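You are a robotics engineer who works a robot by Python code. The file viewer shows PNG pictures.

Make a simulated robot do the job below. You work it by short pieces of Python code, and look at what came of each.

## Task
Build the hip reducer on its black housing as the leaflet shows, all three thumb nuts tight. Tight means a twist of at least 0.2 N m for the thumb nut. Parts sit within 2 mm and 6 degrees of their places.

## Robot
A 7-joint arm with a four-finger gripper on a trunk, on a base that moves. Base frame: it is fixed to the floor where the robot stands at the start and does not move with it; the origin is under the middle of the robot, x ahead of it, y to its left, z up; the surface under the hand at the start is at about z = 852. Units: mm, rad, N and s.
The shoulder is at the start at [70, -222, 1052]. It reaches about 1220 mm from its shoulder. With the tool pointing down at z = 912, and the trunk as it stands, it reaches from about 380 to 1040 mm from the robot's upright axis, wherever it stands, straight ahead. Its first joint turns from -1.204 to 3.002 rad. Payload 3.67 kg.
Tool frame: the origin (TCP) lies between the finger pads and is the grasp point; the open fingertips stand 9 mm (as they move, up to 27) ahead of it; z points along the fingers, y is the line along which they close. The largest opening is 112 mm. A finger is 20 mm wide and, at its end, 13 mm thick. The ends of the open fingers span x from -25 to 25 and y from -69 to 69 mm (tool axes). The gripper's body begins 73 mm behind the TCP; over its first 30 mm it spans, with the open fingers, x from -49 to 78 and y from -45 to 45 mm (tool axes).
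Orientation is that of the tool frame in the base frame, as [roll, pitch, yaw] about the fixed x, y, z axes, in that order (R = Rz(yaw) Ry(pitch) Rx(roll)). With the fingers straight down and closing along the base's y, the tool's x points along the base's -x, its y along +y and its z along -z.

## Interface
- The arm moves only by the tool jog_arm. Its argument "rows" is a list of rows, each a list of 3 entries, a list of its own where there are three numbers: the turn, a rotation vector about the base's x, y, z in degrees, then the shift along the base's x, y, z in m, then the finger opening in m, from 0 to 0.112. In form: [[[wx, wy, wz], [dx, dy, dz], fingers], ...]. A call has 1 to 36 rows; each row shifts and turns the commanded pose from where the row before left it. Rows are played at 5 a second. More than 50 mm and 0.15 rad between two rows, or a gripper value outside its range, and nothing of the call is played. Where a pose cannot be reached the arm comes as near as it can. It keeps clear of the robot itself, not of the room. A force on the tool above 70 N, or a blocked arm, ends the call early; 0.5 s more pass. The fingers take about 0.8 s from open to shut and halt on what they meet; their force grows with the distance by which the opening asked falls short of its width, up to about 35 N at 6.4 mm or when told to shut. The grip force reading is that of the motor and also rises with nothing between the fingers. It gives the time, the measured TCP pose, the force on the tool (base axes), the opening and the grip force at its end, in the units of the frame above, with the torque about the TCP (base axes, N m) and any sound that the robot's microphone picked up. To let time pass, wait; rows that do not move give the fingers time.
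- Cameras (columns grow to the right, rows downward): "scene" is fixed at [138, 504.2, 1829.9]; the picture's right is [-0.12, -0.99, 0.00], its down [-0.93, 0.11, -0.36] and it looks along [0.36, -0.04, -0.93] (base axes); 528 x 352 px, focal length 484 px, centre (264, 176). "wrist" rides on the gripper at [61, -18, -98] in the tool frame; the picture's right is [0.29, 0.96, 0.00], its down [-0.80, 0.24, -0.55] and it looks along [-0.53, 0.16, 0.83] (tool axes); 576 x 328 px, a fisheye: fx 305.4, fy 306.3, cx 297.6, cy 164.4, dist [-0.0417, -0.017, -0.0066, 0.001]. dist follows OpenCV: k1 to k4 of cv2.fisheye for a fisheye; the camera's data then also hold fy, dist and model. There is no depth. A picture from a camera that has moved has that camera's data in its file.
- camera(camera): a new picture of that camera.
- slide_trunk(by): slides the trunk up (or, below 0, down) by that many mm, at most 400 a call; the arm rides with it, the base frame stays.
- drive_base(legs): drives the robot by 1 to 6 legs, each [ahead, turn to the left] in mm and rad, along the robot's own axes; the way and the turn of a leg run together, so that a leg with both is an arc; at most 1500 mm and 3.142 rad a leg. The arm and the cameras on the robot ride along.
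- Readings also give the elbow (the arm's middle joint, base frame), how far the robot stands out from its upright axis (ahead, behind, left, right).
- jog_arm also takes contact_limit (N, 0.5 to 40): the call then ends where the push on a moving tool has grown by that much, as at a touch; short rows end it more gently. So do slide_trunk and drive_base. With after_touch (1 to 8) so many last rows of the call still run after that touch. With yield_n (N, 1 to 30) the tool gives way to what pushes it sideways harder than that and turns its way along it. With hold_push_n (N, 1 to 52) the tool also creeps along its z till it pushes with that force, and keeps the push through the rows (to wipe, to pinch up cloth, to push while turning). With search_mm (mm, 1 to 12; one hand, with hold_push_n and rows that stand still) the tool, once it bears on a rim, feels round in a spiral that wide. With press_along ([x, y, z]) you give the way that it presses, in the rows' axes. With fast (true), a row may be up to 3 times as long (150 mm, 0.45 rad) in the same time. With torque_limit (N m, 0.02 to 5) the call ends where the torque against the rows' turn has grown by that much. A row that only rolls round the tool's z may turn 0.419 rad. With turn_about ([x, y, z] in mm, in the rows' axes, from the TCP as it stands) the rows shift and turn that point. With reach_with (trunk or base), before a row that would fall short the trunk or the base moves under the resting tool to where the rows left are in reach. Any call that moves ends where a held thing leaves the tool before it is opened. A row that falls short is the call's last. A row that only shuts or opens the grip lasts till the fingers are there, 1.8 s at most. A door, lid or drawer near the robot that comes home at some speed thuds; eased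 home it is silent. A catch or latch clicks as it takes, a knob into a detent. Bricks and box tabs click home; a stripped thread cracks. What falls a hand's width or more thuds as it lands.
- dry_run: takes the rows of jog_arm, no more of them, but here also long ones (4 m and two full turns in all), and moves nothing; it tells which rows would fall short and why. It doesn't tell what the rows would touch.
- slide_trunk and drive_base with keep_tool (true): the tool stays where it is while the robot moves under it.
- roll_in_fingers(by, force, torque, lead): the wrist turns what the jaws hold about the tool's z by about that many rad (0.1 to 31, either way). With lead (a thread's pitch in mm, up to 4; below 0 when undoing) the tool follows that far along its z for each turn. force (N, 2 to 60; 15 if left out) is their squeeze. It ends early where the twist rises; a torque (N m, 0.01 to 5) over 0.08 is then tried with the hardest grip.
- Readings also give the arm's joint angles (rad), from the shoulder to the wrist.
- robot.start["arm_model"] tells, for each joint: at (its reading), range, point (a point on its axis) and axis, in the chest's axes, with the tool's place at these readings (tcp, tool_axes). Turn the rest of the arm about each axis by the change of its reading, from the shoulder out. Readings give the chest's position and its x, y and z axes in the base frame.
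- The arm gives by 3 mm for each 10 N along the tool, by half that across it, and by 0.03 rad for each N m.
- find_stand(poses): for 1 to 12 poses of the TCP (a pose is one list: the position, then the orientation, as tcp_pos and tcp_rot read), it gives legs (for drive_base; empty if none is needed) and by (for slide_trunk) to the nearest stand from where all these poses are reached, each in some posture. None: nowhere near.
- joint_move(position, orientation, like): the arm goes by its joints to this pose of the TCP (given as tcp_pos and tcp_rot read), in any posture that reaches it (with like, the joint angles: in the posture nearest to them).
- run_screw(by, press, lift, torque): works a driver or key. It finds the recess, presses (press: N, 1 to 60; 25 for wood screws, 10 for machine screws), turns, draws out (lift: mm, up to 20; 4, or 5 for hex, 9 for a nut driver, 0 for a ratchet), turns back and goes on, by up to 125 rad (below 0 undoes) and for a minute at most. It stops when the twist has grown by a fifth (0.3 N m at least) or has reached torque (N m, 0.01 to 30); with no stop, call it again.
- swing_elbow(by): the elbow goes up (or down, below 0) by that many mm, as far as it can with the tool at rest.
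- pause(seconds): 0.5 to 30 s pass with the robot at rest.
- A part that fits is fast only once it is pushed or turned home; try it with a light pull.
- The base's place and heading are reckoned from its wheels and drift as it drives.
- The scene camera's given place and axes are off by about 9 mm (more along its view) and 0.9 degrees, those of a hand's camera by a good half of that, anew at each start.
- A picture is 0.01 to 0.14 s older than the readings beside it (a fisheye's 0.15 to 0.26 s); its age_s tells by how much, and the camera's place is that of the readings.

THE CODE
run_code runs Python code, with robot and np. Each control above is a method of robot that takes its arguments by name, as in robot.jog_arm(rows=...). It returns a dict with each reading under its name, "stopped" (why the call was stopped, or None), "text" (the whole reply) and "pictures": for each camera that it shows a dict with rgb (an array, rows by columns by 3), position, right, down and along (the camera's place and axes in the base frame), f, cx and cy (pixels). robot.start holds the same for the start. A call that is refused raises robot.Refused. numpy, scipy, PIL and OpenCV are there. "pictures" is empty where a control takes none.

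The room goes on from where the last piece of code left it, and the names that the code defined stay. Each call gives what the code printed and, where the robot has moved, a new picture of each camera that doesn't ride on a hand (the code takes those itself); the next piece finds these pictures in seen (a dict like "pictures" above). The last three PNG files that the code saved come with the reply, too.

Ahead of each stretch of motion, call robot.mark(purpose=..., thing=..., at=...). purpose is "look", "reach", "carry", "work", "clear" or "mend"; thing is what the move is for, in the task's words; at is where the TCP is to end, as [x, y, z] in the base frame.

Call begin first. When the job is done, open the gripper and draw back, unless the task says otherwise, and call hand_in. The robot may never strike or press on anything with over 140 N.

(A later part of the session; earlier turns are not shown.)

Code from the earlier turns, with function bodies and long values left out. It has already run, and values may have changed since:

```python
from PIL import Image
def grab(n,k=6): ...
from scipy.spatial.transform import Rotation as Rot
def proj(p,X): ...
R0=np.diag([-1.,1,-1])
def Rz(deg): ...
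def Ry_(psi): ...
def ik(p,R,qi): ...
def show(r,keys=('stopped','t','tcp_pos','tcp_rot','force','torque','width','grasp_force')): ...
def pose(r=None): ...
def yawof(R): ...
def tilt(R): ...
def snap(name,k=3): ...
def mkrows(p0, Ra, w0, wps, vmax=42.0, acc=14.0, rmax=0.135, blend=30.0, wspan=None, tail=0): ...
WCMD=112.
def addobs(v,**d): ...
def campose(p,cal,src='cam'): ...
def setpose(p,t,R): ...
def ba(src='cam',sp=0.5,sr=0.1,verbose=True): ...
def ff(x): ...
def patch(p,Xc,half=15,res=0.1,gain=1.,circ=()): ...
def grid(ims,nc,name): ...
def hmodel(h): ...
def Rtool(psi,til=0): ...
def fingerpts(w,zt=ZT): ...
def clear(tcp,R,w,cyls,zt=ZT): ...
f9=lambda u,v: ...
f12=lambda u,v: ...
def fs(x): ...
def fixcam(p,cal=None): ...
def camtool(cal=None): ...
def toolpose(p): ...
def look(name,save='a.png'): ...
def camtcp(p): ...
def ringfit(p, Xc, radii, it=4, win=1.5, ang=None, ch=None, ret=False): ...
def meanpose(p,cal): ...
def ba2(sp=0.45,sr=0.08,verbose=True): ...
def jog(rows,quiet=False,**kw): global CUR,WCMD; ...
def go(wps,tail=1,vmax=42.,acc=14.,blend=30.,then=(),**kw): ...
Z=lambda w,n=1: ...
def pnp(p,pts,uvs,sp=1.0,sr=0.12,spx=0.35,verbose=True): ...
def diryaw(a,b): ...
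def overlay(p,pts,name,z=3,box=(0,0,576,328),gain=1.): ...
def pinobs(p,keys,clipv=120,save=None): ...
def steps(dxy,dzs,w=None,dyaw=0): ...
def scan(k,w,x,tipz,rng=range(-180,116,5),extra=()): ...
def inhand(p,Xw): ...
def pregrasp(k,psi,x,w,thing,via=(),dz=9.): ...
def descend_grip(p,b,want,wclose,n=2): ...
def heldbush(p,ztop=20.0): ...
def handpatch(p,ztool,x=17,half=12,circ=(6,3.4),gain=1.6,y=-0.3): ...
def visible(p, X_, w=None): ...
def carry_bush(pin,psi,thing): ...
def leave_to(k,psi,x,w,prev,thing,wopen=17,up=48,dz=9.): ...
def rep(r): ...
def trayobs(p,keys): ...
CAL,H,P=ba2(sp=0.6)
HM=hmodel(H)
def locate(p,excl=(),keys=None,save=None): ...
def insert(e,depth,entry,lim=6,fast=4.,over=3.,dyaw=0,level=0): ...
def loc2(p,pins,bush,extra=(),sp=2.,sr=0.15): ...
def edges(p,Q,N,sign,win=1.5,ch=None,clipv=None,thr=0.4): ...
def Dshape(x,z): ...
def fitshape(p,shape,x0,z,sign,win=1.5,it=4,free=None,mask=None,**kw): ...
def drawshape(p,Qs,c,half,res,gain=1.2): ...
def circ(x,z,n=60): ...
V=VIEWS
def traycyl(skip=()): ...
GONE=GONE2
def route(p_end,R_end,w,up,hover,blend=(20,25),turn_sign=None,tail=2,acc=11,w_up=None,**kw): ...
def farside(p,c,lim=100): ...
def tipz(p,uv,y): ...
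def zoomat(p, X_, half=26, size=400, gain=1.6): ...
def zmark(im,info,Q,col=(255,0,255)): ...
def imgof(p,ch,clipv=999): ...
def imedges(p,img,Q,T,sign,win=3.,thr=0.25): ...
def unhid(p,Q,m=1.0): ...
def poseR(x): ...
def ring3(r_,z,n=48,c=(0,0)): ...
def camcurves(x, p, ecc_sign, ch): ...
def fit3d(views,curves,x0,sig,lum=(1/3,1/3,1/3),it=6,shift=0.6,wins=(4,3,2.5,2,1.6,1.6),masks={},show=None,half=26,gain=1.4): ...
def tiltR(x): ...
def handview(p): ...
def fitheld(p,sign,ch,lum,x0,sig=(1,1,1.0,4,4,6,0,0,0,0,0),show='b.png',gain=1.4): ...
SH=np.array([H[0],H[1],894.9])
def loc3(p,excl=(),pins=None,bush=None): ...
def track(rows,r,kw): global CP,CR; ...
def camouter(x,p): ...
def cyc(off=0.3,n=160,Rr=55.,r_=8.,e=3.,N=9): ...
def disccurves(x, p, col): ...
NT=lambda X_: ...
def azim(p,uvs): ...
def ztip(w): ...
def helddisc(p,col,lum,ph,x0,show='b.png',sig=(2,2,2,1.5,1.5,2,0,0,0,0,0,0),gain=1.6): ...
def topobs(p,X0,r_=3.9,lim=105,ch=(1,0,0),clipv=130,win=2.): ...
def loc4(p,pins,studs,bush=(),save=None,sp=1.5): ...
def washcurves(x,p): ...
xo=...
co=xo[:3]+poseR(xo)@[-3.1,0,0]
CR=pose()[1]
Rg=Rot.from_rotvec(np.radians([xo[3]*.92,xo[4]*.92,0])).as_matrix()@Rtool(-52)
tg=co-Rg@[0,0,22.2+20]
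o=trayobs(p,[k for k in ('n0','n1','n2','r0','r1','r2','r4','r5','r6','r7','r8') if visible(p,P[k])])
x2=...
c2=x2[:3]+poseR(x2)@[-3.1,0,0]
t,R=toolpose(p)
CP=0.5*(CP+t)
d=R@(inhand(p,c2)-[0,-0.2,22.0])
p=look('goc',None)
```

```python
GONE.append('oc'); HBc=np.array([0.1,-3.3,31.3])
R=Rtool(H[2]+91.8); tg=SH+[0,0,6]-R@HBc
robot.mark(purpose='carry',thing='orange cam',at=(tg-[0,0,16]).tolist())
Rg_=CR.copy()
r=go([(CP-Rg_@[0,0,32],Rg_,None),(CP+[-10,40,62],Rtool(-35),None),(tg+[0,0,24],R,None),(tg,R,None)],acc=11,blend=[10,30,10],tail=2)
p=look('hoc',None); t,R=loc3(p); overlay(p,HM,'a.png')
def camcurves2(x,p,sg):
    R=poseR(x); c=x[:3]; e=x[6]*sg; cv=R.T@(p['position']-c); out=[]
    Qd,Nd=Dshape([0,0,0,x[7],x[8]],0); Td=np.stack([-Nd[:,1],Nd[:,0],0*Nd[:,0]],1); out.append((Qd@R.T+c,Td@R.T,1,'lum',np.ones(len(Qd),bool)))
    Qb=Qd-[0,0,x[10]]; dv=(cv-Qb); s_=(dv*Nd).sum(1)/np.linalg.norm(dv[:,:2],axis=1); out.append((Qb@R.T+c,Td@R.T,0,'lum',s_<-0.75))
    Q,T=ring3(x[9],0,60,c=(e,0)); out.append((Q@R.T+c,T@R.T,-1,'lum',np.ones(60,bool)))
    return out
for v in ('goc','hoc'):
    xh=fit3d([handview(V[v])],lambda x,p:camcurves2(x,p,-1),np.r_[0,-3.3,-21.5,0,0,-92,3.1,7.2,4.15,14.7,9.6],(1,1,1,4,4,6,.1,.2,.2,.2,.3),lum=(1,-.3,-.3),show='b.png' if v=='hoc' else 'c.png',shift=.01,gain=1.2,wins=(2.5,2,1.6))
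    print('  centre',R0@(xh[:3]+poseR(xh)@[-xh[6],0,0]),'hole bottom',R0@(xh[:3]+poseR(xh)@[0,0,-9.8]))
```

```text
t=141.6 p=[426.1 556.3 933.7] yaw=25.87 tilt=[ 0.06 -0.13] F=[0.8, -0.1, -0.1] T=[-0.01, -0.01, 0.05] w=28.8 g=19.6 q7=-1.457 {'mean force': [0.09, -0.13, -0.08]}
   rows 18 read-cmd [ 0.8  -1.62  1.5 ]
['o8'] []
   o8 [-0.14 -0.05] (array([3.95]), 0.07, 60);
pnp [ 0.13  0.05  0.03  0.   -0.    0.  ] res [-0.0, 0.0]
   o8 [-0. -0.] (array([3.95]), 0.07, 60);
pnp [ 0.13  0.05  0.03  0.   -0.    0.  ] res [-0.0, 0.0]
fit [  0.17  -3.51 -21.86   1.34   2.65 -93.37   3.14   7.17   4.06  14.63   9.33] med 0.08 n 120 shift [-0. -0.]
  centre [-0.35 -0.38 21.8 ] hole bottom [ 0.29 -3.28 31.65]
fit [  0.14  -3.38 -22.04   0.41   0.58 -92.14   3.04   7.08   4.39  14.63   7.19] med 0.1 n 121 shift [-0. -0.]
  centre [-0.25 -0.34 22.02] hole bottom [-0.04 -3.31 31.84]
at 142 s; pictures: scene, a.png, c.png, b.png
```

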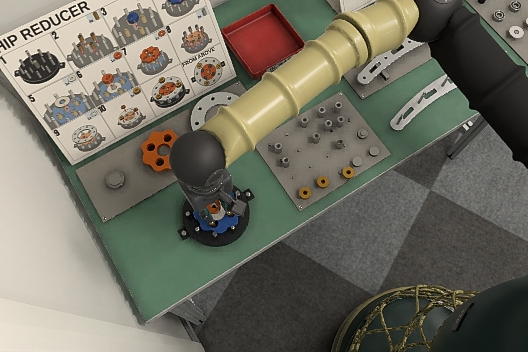

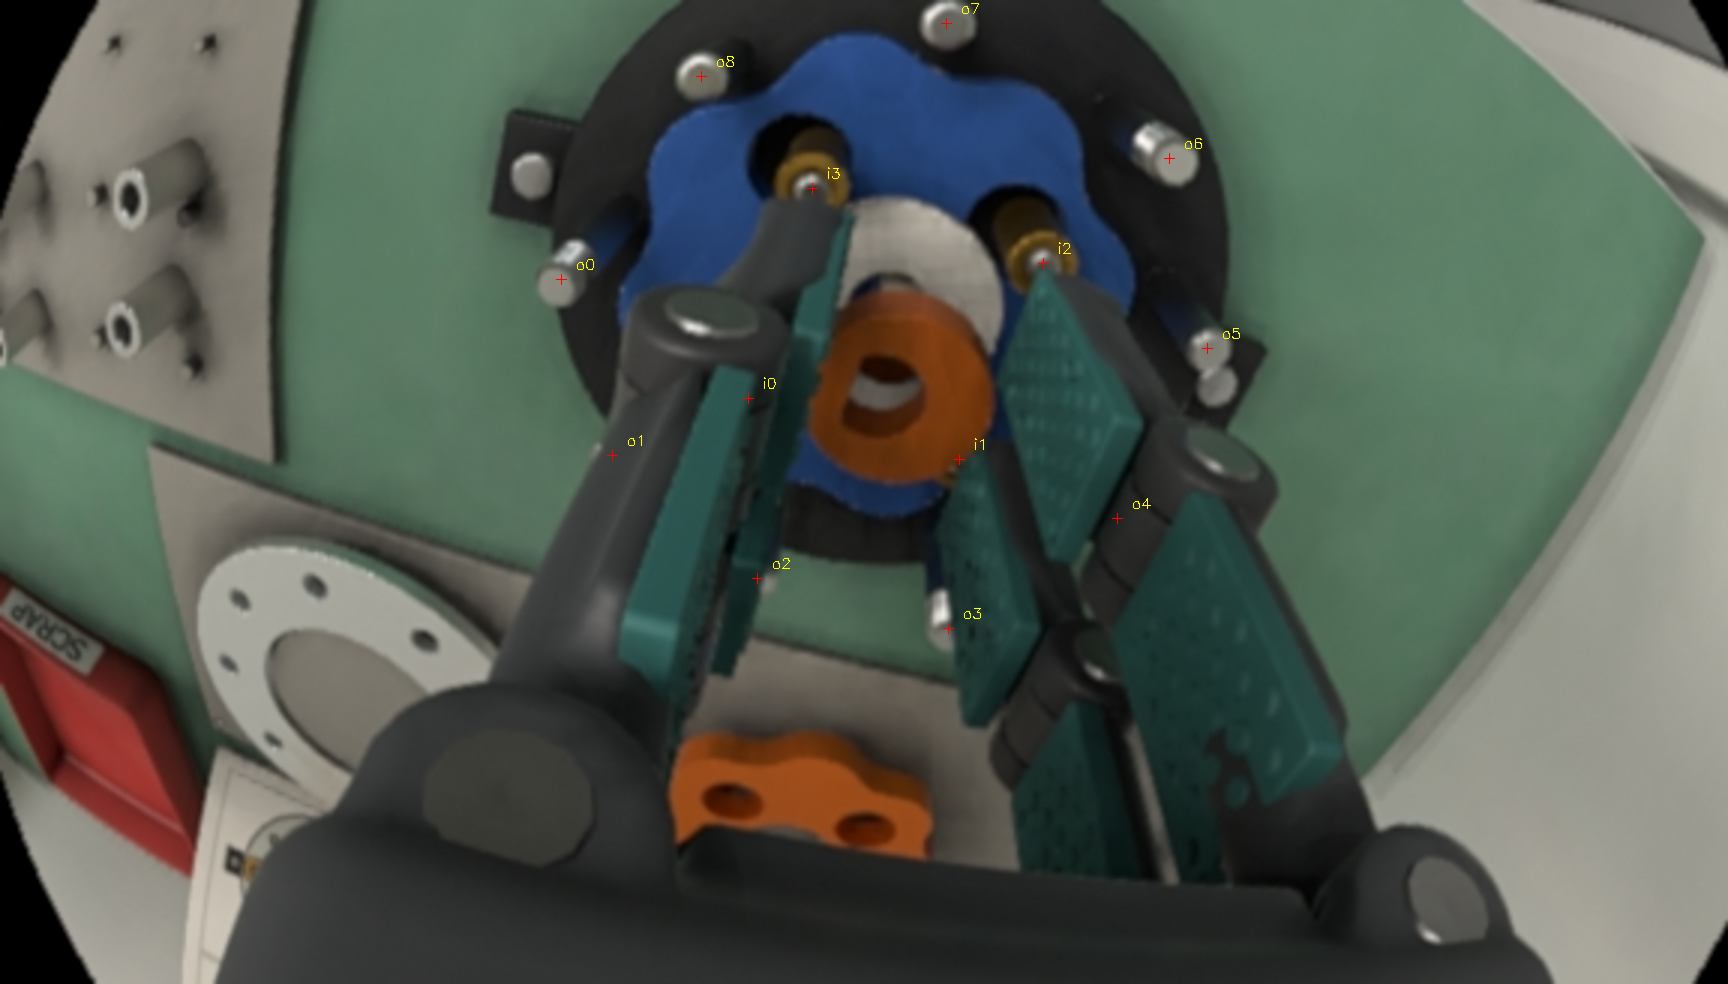

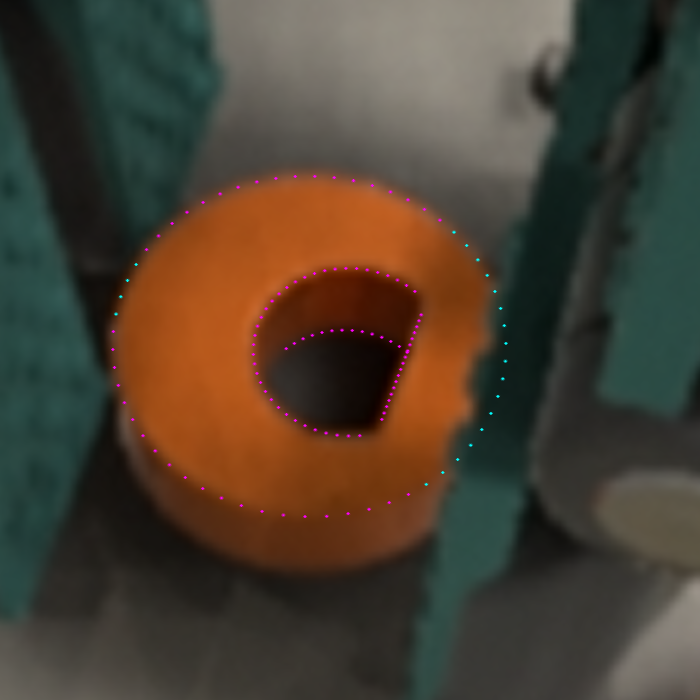

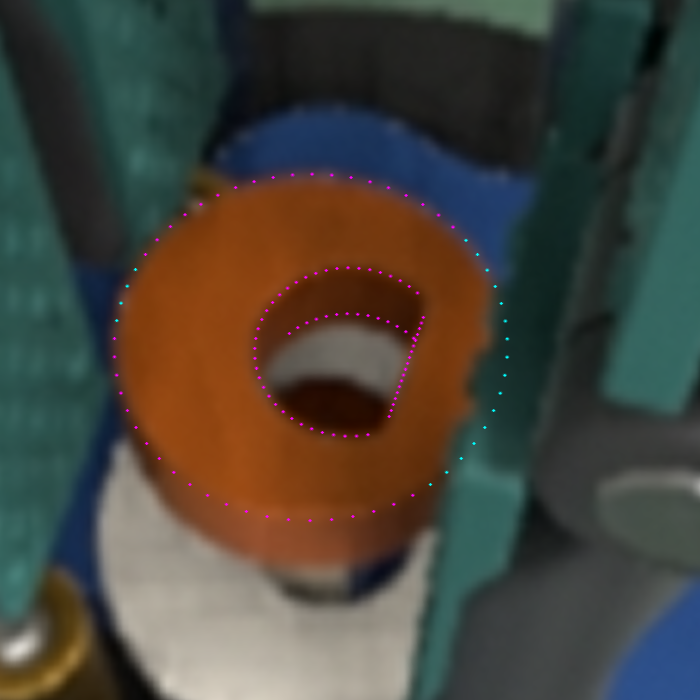

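```python
t,R=loc4(p,['o7','o8','o5'],['o0','o6']); HBc=np.array([0.1,-3.3,31.7]); e=t+R@HBc-SH; print(e,t,CP,yawof(R),tilt(R))
im,info=zoomat(p,SH+[0,0,3],20,800,2.0); zmark(im,info,Dshape([SH[0],SH[1],H[2],7,4],894.9)[0],(0,255,0)); zmark(im,info,Dshape([SH[0],SH[1],H[2],7,4],878.3)[0],(255,255,0)); Image.fromarray(im).save('a.png')
```

```text
o7 [-0.17  0.1 ] (array([4.07]), 0.06, 60);   o8 [-0.14 -0.05] (array([3.95]), 0.07, 60);   o5 [-0.32  0.44] (array([4.04]), 0.08, 57);
   o7 [0.07 0.02] (array([4.05]), 0.06, 60);   o8 [-0.02 -0.07] (array([3.93]), 0.07, 60);   o5 [-0.06  0.07] (array([4.02]), 0.08, 57);
pnp [ 0.2   0.04 -0.5  -0.03 -0.02 -0.04] res [0.1, -0.1, 0.1, -0.1, 0.1, 0.1, 0.1, 0.1, -0.2, -0.0, -0.2, -0.0, -0.2, 0.0, 0.1, 0.0]
[ 1.46 -1.42  7.05] [426.72 556.6  933.64] [425.42 557.67 932.43] 25.869523222612344 [ 0.07 -0.19]
at 142 s; pictures: a.png
```

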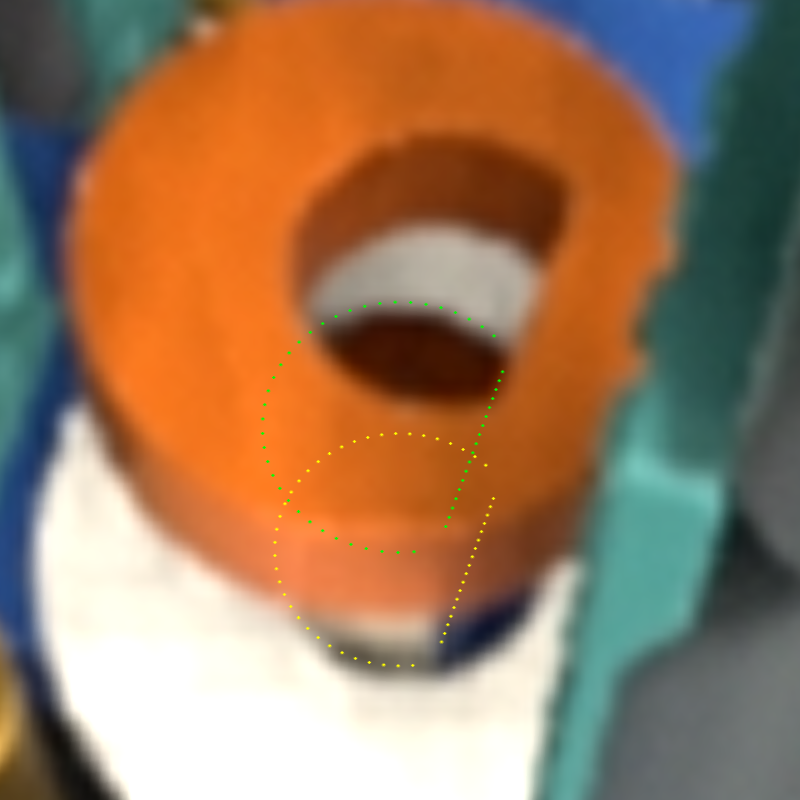

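```python
CP=t.copy()
r=jog(steps(-e[:2]*0.88,[1,2,2,1.5,1.5,1.5,1.5,2,2,1.5,0.8],dyaw=0.7)+Z(WCMD,2),contact_limit=11)
p=look('hoc2',None); t,R=loc4(p,['o7','o8','o5'],['o0','o6']); e=t+R@HBc-SH; print(e,t,CP,yawof(R),tilt(R))
overlay(p,HM,'a.png',box=(170,0,440,220),z=4,gain=1.3)
```

```text
t=143.8 p=[424.5 558.9 927.5] yaw=26.50 tilt=[0.17 0.05] F=[0.1, 0.5, 0.3] T=[0.02, 0.0, -0.01] w=27.9 g=17.9 q7=-1.461 {'stopped': 'stopped in row 8: the force on the tool changed by as much as was asked'}
   rows 13 read-cmd [-0.93  1.05 11.16]
   o7 [0.49 0.64] (array([4.06]), 0.03, 60);   o8 [0.75 0.52] (array([4.03]), 0.08, 60);   o5 [0.17 1.11] (array([3.92]), 0.13, 60);
   o7 [0.06 0.05] (array([4.03]), 0.04, 60);   o8 [ 0.05 -0.01] (array([4.01]), 0.08, 60);   o5 [-0.11  0.01] (array([3.89]), 0.13, 60);
pnp [-0.41 -0.48 -0.86 -0.01  0.02 -0.16] res [0.0, -0.2, 0.0, -0.2, 0.1, -0.1, 0.1, -0.1, -0.2, 0.1, -0.2, 0.1, 0.0, 0.1, 0.0, 0.2]
[-0.27  0.61 -0.44] [424.94 558.51 926.16] [424.97 558.38 927.5 ] 26.296116454904176 [0.13 0.  ]
at 144 s; pictures: scene, a.png
```

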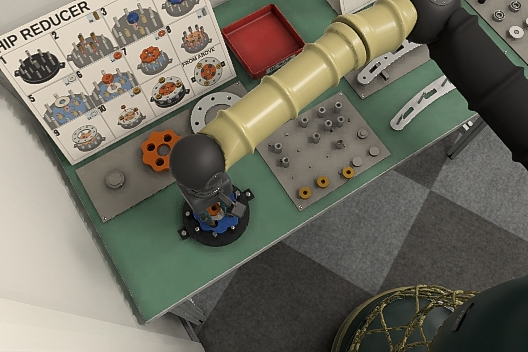

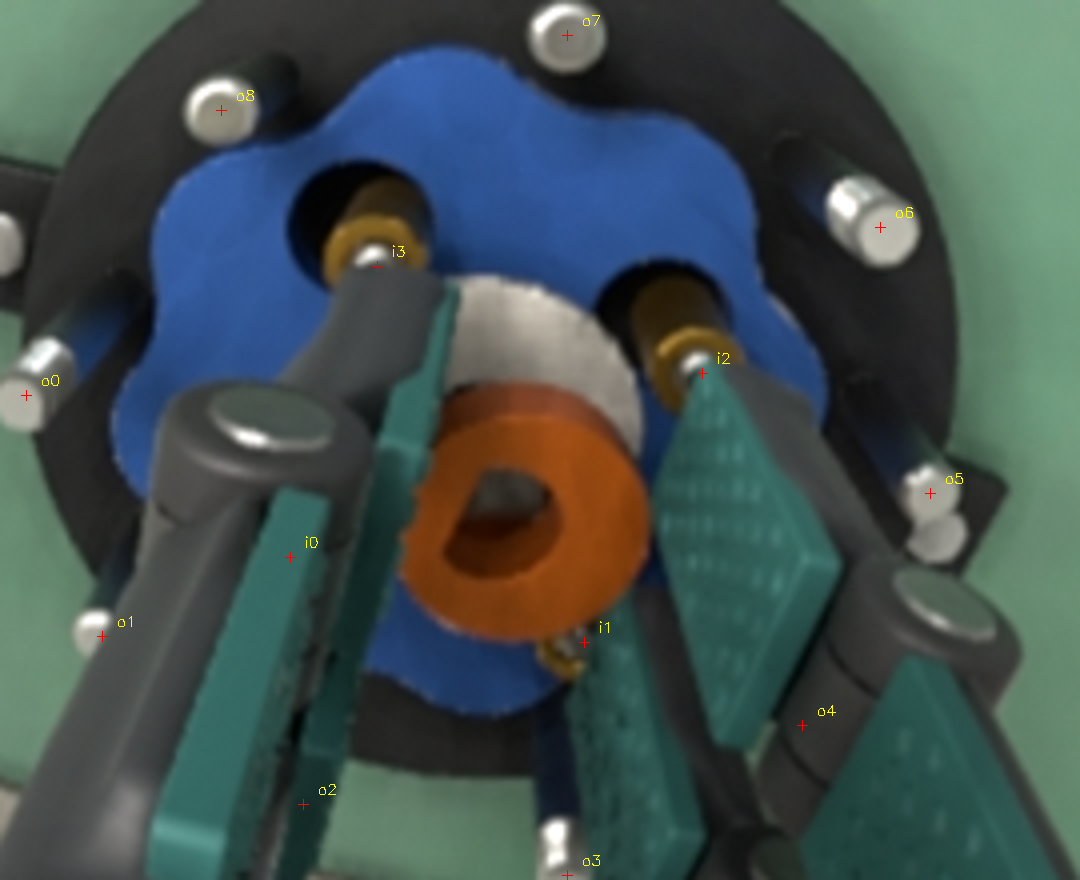

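```python
xh=fit3d([handview(p)],lambda x,p:camcurves2(x,p,-1)[::2],np.r_[0,-3.3,-21.8,0,0,-92.5,3.1,7.15,4.15,14.63,9.6],(1,1,1,4,4,6,.05,.1,.1,.05,0),lum=(1,-.3,-.3),show='b.png',shift=.01,gain=1.2,wins=(2.5,2,1.6))
print('  centre',R0@(xh[:3]+poseR(xh)@[-xh[6],0,0]),'hole bottom',R0@(xh[:3]+poseR(xh)@[0,0,-9.8]))
im,info=zoomat(p,SH+[0,0,3],18,800,2.5); zmark(im,info,Dshape([SH[0],SH[1],H[2],7,4],894.9)[0],(0,255,0)); Image.fromarray(im).save('a.png')
```

```text
fit [ -1.6   -3.28 -20.04  -5.6    0.75 -98.55   3.07   7.15   4.17  14.67   9.6 ] med 0.08 n 100 shift [ 0. -0.]
  centre [ 1.15 -0.26 20.35] hole bottom [ 1.73 -4.24 29.8 ]
at 144 s; pictures: b.png, a.png
```

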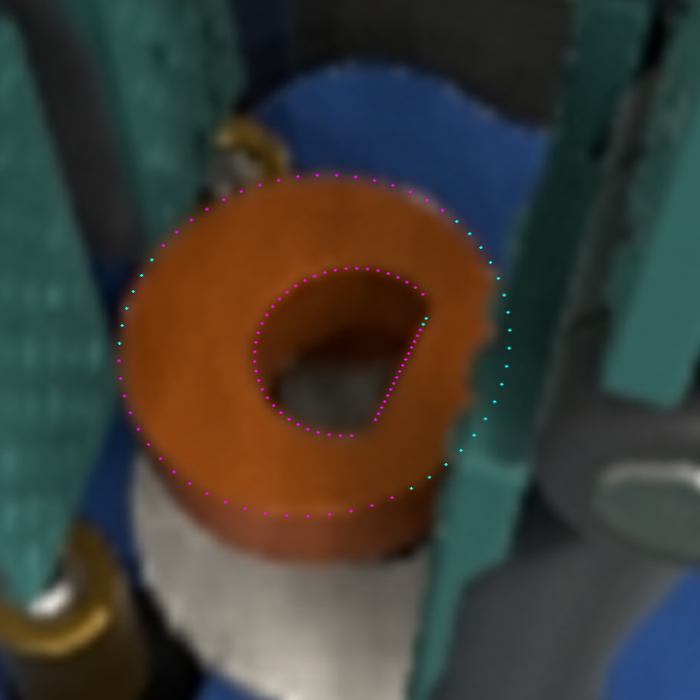

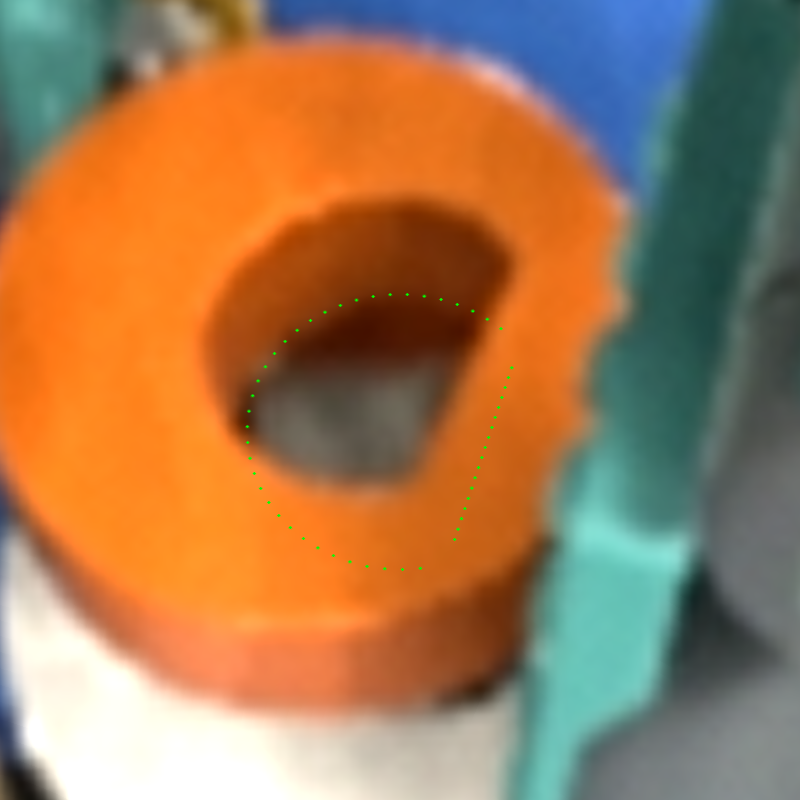

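```python
CP=t.copy()
robot.mark(purpose='mend',thing='orange cam, tipped in the pads',at=(t+[0,0,2.5]).tolist())
r=jog([[[0,0,0],[0.0002,-0.0004,0.0025],0.018]]+Z(18,3))
p=look('hoc3',None); p['rgb']=grab('wrist',8)['rgb']; t,R=loc4(p,['o7','o8','o5'],['o0','o6'])
def heldcam(p,x0):
    xh=fit3d([handview(p)],lambda x,p:camcurves2(x,p,-1)[::2],np.r_[x0,3.1,7.15,4.15,14.63,9.6],(1,1,1,4,4,6,.05,.1,.1,.05,0),lum=(1,-.3,-.3),show='b.png',shift=.01,gain=1.2,wins=(2.5,2,1.6))
    print('  centre',R0@(xh[:3]+poseR(xh)@[-xh[6],0,0]),'hole bottom',R0@(xh[:3]+poseR(xh)@[0,0,-9.8])); return xh
xh=heldcam(p,[-0.5,-3,-21.8,-3,0,-97]); print(t,yawof(R),tilt(R))
im,info=zoomat(p,SH+[0,0,3],22,800,2.0); zmark(im,info,Dshape([SH[0],SH[1],H[2],7,4],894.9)[0],(0,255,0)); Image.fromarray(im).save('a.png')
```

```text
t=144.6 p=[423.8 557.8 928.6] yaw=26.50 tilt=[ 0.07 -0.  ] F=[0.0, 0.2, 0.3] T=[0.04, -0.01, -0.01] w=27.9 g=33.8 q7=-1.459 {'mean force': [-0.25, -0.15, 0.16]}
   rows 4 read-cmd [-1.34 -0.31 -0.06]
   o7 [-0.13  0.07] (array([3.98]), 0.05, 60);   o8 [-0.19  0.2 ] (array([3.99]), 0.1, 60);   o5 [-0.42 -0.07] (array([4.04]), 0.11, 60);
   o7 [0.07 0.04] (array([3.99]), 0.05, 60);   o8 [0.06 0.06] (array([4.]), 0.1, 60);   o5 [-0.1   0.05] (array([4.05]), 0.11, 60);
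pnp [ 0.18 -0.01  0.36 -0.02  0.   -0.09] res [0.0, -0.2, 0.0, -0.2, -0.0, -0.2, -0.0, -0.2, -0.2, 0.1, -0.2, 0.1, 0.2, 0.4, 0.0, 0.2]
fit [ -1.47  -3.23 -20.35  -5.67   0.45 -98.69   3.07   7.14   4.15  14.67   9.6 ] med 0.09 n 100 shift [-0. -0.]
  centre [ 1.01 -0.21 20.66] hole bottom [ 1.55 -4.19 30.11]
[423.95 557.28 929.26] 26.386965734368513 [ 0.05 -0.01]
at 145 s; pictures: scene, b.png, a.png
```

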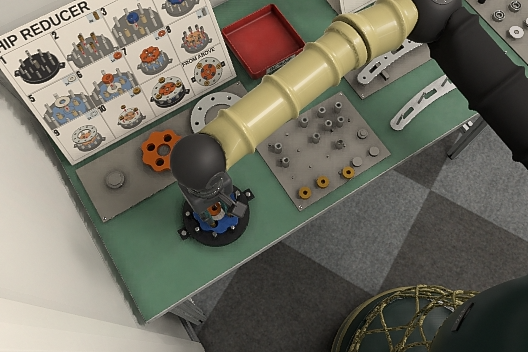

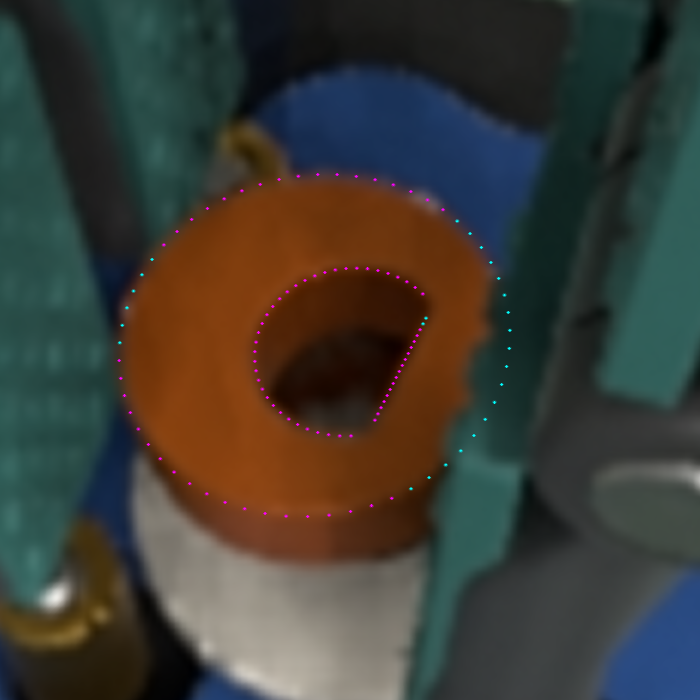

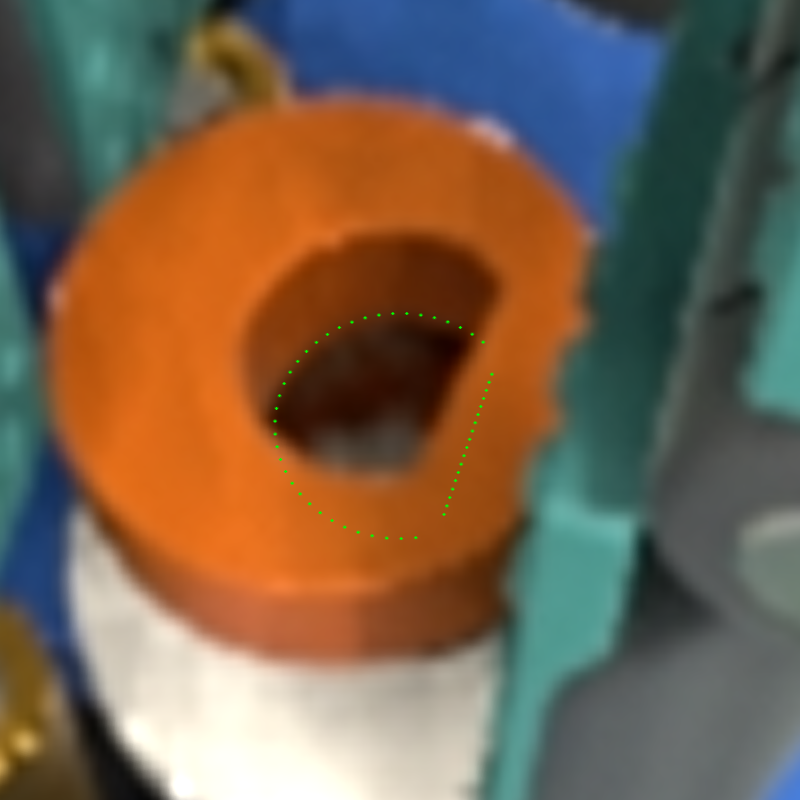

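```python
def camcurves3(x,p,sg):
    out=camcurves2(x,p,sg); R=poseR(x); c=x[:3]; cv=R.T@(p['position']-c)
    out[1]=(out[1][0],out[1][1],0,(1,0,0),out[1][4])
    Q,T=ring3(x[9],-x[11],60,c=(x[6]*sg,0)); N=np.stack([T[:,1],-T[:,0],0*T[:,0]],1); dv=cv-Q; s_=(dv*N).sum(1)/np.linalg.norm(dv[:,:2],axis=1)
    out.append((Q@R.T+c,T@R.T,0,(0,.5,.5),s_>0.45)); return out
for v,x0 in (('goc',[0,-3.3,-21.8,0,0,-93]),('hoc',[0,-3.3,-21.8,0,0,-93]),('hoc2',[-.8,-3.1,-21.5,-4,0,-98]),('hoc3',[-.8,-3.1,-21.5,-4,0,-98])):
    xh=fit3d([handview(V[v])],lambda x,p:camcurves3(x,p,-1),np.r_[x0,3.1,7.15,4.15,14.63,9.3,9.4],(1,1,1,4,4,6,.05,.1,.1,.05,.3,.3),lum=(1,-.3,-.3),show='b.png' if v=='hoc3' else 'c.png' if v=='hoc' else None,shift=.01,gain=1.4,wins=(2.,1.8,1.5))
    print('  centre',R0@(xh[:3]+poseR(xh)@[-xh[6],0,0]),'hole bottom',R0@(xh[:3]+poseR(xh)@[0,0,-9.8]))
```

```text
fit [  0.02  -3.55 -21.55   1.24   3.01 -93.34   3.11   7.16   4.06  14.64   9.15   9.62] med 0.08 n 136 shift [-0.  0.]
  centre [-0.2  -0.45 21.49] hole bottom [ 0.5  -3.34 31.33]
fit [  0.09  -3.43 -22.     1.51   1.09 -92.25   3.04   7.11   4.32  14.64   9.11   9.23] med 0.1 n 136 shift [-0. -0.]
  centre [-0.21 -0.4  21.93] hole bottom [ 0.09 -3.18 31.8 ]
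fit [ -1.49  -3.24 -20.27  -5.71   0.37 -98.62   3.06   7.14   4.19  14.67   9.06   9.41] med 0.08 n 126 shift [-0. -0.]
  centre [ 1.04 -0.23 20.58] hole bottom [ 1.56 -4.22 30.02]
fit [ -1.41  -3.2  -20.52  -4.87   0.55 -98.77   3.04   7.14   4.13  14.67   9.24   9.29] med 0.11 n 127 shift [ 0. -0.]
  centre [ 0.95 -0.21 20.78] hole bottom [ 1.5  -4.03 30.29]
at 145 s; pictures: c.png, b.png
```

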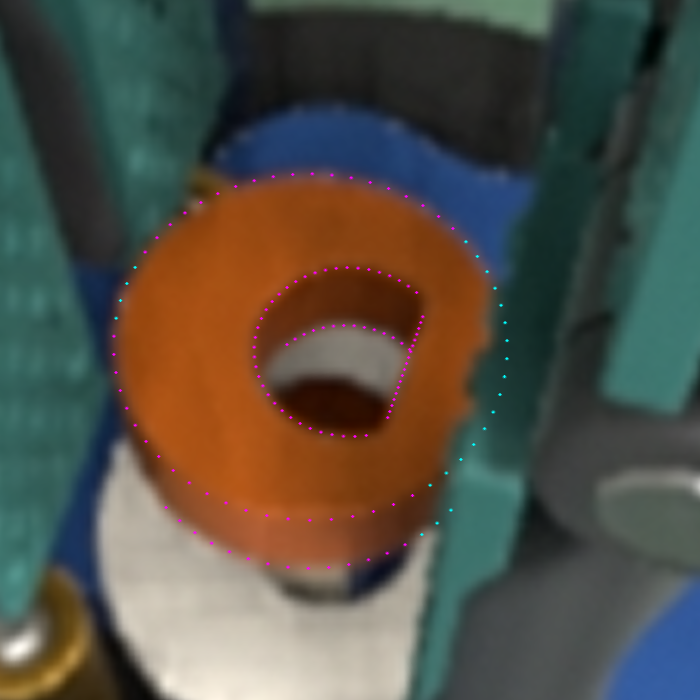

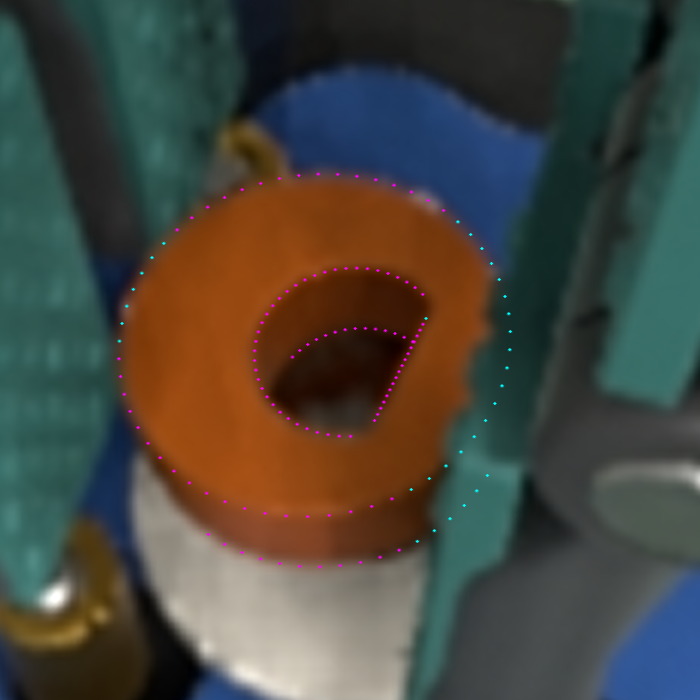

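```python
xh[3]=-5.2; Rh=poseR(xh); HBc=R0@(xh[:3]+Rh@[0,0,-9.8]); Rn=Rz(H[2])@Rh.T@R0
CP=t.copy(); tg=SH+[0,0,2.8]-Rn@HBc
robot.mark(purpose='mend',thing='orange cam, tipped in the pads',at=(tg-[0,0,9]).tolist())
r=go([(tg,Rn,None)],acc=10,tail=2)
p=look('hoc4',None); t,R=loc4(p,['o7','o8'] if proj(p,HM['o7'])[0][1]>9 else ['o8'],['o0','o6']); e=t+R@HBc-SH; print(e,t,CP,yawof(R),tilt(R)); overlay(p,HM,'a.png')
Rw=R@R0.T@Rh; print('cam axis',np.degrees(Rw[:2,2]),'flat',np.degrees(np.arctan2(Rw[1,0],Rw[0,0])))
```

```text
t=146.1 p=[427.2 558.5 929. ] yaw=32.75 tilt=[-2.26  4.57] F=[-0.2, 0.1, -0.4] T=[0.03, 0.03, -0.01] w=27.9 g=33.6 q7=-1.571 {'mean force': [-0.41, -0.11, -0.55]}
   rows 7 read-cmd [0.25 1.83 0.76]
   o8 [0.85 0.97] (array([4.03]), 0.08, 60);
   o8 [0.07 0.  ] (array([4.03]), 0.08, 60);
pnp [-0.75 -0.91 -0.04 -0.01  0.02 -0.1 ] res [0.1, -0.1, 0.1, -0.1, -0.2, 0.0, -0.1, 0.2]
[-0.21  0.47  3.03] [426.67 557.17 928.47] [426.98 556.95 928.35] 32.67549674071819 [-2.22  4.61]
cam axis [-0.12  0.06] flat -66.06760220223936
at 146 s; pictures: scene, a.png
```

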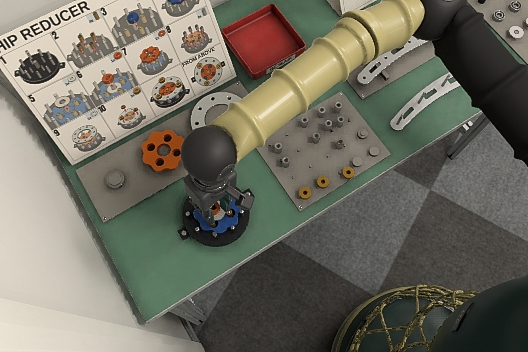

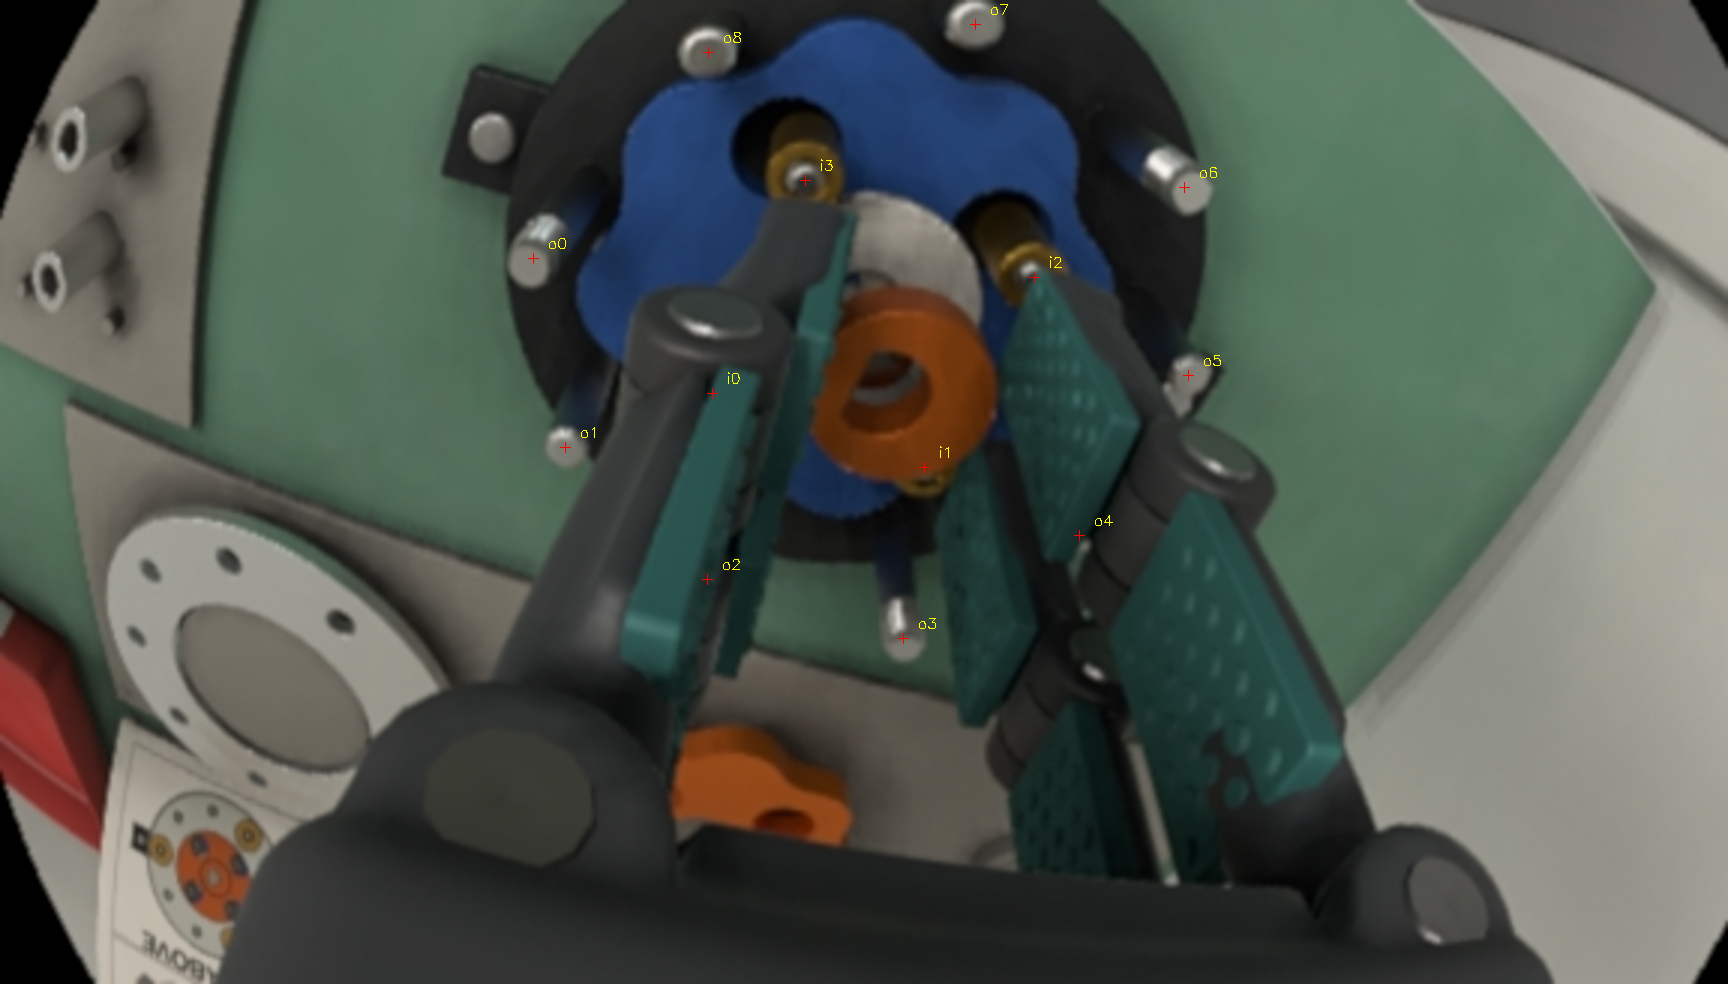

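```python
CP=t.copy()
r=jog(steps(-e[:2]*0.75,[0.8,1,1,1,1,1.2,1.5,1.5,1.2])+Z(WCMD,2),contact_limit=6)
p=look('hoc5',None); t,R=loc4(p,['o8','o1'],['o0','o6']); e=t+R@HBc-SH; print(e,t,CP,yawof(R),tilt(R))
overlay(p,HM,'a.png',box=(170,0,440,220),z=4,gain=1.3)
```

```text
t=147.8 p=[427.  557.6 926.2] yaw=32.75 tilt=[-2.26  4.57] F=[1.0, 0.0, 1.5] T=[-0.02, -0.01, -0.01] w=27.9 g=33.7 q7=-1.573 {'stopped': 'stopped in row 6: the force on the tool changed by as much as was asked'}
   rows 11 read-cmd [0.17 0.78 7.93]
   o8 [-0.59  1.33] (array([4.02]), 0.09, 60);   o1 [-1.03  0.99] (array([3.87]), 0.14, 60);
   o8 [0.05 0.05] (array([4.05]), 0.09, 60);   o1 [ 0.02 -0.09] (array([3.9]), 0.15, 60);
pnp [ 0.47 -1.29  0.75 -0.01 -0.02  0.02] res [0.0, -0.2, 0.0, -0.2, 0.2, 0.1, 0.2, 0.1, -0.2, -0.0, -0.2, 0.1]
[1.17 0.16 1.72] [427.99 556.91 927.16] [426.91 557.21 926.2 ] 32.80881658738495 [-2.12  4.53]
at 148 s; pictures: scene, a.png
```

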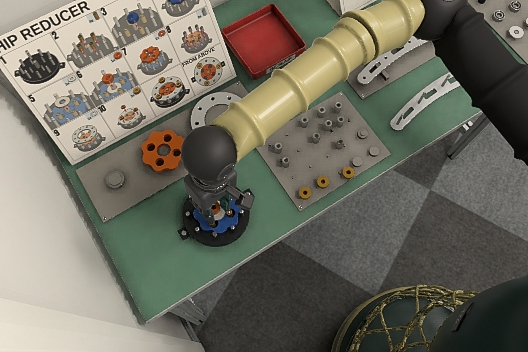

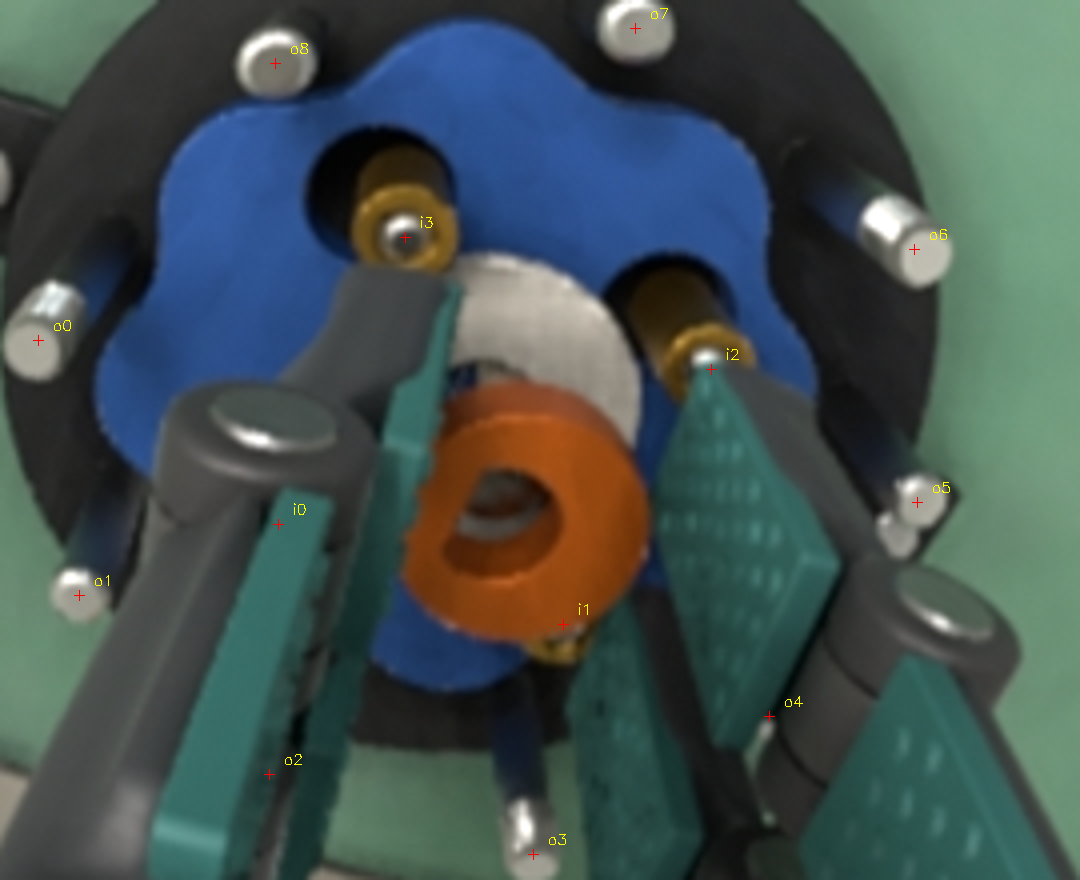

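```python
CP=t.copy(); w=WCMD/1000
rows=[[[0,0,0],[-0.0005,-0.0001,-0.0005],w],[[0,0,0],[-0.0005,-0.0001,-0.0003],w],[[0,0,0],[-0.0004,0,-0.0003],w]]+Z(WCMD,1)+steps([0,0],[0.8,1,1,1.2,1.5,1.2])+Z(WCMD,2)
r=jog(rows,contact_limit=7)
p=look('hoc6',None); t,R=loc4(p,['o8','o1'],['o0','o6']); e=t+R@HBc-SH; print(e,t,CP,yawof(R),tilt(R))
overlay(p,HM,'a.png',box=(170,0,440,220),z=4,gain=1.3)
```

```text
t=150.4 p=[425.2 556.9 919.6] yaw=32.81 tilt=[-2.05  4.44] F=[2.3, -3.0, 0.9] T=[-0.07, -0.07, 0.0] w=27.9 g=33.7 q7=-1.566 {'mean force': [2.43, -3.99, 1.1]}
   rows 12 read-cmd [-1.39  0.19  0.24]
   o8 [-0.4   0.42] (array([3.97]), 0.06, 60);   o1 [-0.78  0.13] (array([4.04]), 0.1, 60);
   o8 [0.04 0.04] (array([4.01]), 0.06, 60);   o1 [ 0.13 -0.05] (array([4.07]), 0.1, 60);
pnp [ 0.35 -0.4   0.93 -0.    0.04 -0.01] res [-0.0, -0.1, -0.0, -0.1, 0.2, -0.1, 0.2, -0.1, -0.4, 0.1, -0.1, 0.2]
[-0.86 -0.9  -4.83] [425.9  555.89 920.6 ] [426.38 556.74 919.39] 32.83581577351737 [-2.02  4.43]
at 150 s; pictures: scene, a.png
```

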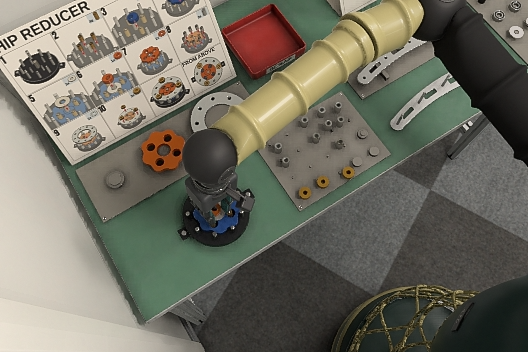

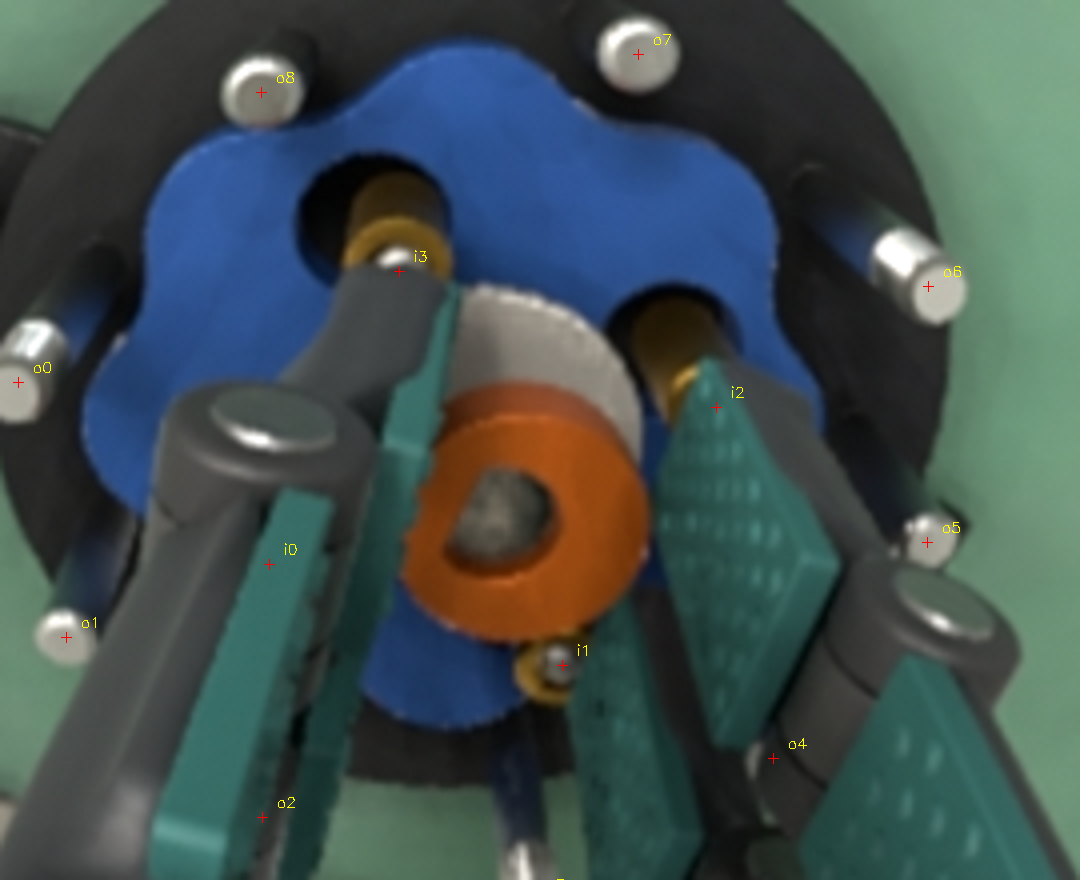

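```python
robot.mark(purpose='clear',thing='orange cam',at=(t-[0,0,1]).tolist())
r=jog([[[0,0,0],[0.0004,-0.0006,-0.0008],WCMD/1000]]+Z(35,4))
p=look('hoc7',None); t,R=loc4(p,['o8','o1'],['o0','o6'])
overlay(p,HM,'a.png',box=(170,0,440,220),z=4,gain=1.3)
xx=fit3d([p],lambda x,p:camcurves2(x,p,-1)[2:],[SH[0],SH[1],888,0,0,H[2],3.05,7.1,4.2,14.65,9.7],[.1,.1,5,0,0,0,0,0,0,.1,0],lum=(1,-.3,-.3),shift=.01,show='b.png')
```

```text
t=151.7 p=[424.5 556.6 920.9] yaw=32.69 tilt=[-2.21  4.81] F=[-0.5, -0.4, 2.0] T=[-0.07, 0.0, -0.01] w=34.8 g=0.0 q7=-1.567 {'mean force': [-0.34, -0.18, 1.89]}
   rows 5 read-cmd [-2.28  0.46  2.31]
   o8 [-0.51  0.12] (array([4.]), 0.06, 60);   o1 [-0.51 -1.45] (array([2.44]), 0.36, 57);
   o8 [0.09 0.16] (array([4.]), 0.07, 60);   o1 [ 0.05 -1.09] (array([2.41]), 0.35, 57);
pnp [ 0.42 -0.13 -0.03  0.03 -0.09  0.28] res [-0.1, -0.4, -0.1, -0.4, 1.7, 1.3, 1.7, 1.3, -0.3, -0.7, -1.0, 0.2]
fit [426.66 554.87 888.94   0.     0.   -66.05   3.05   7.1    4.2   15.31   9.7 ] med 0.15 n 53 shift [-0.  0.]
at 152 s; pictures: scene, a.png, b.png
```

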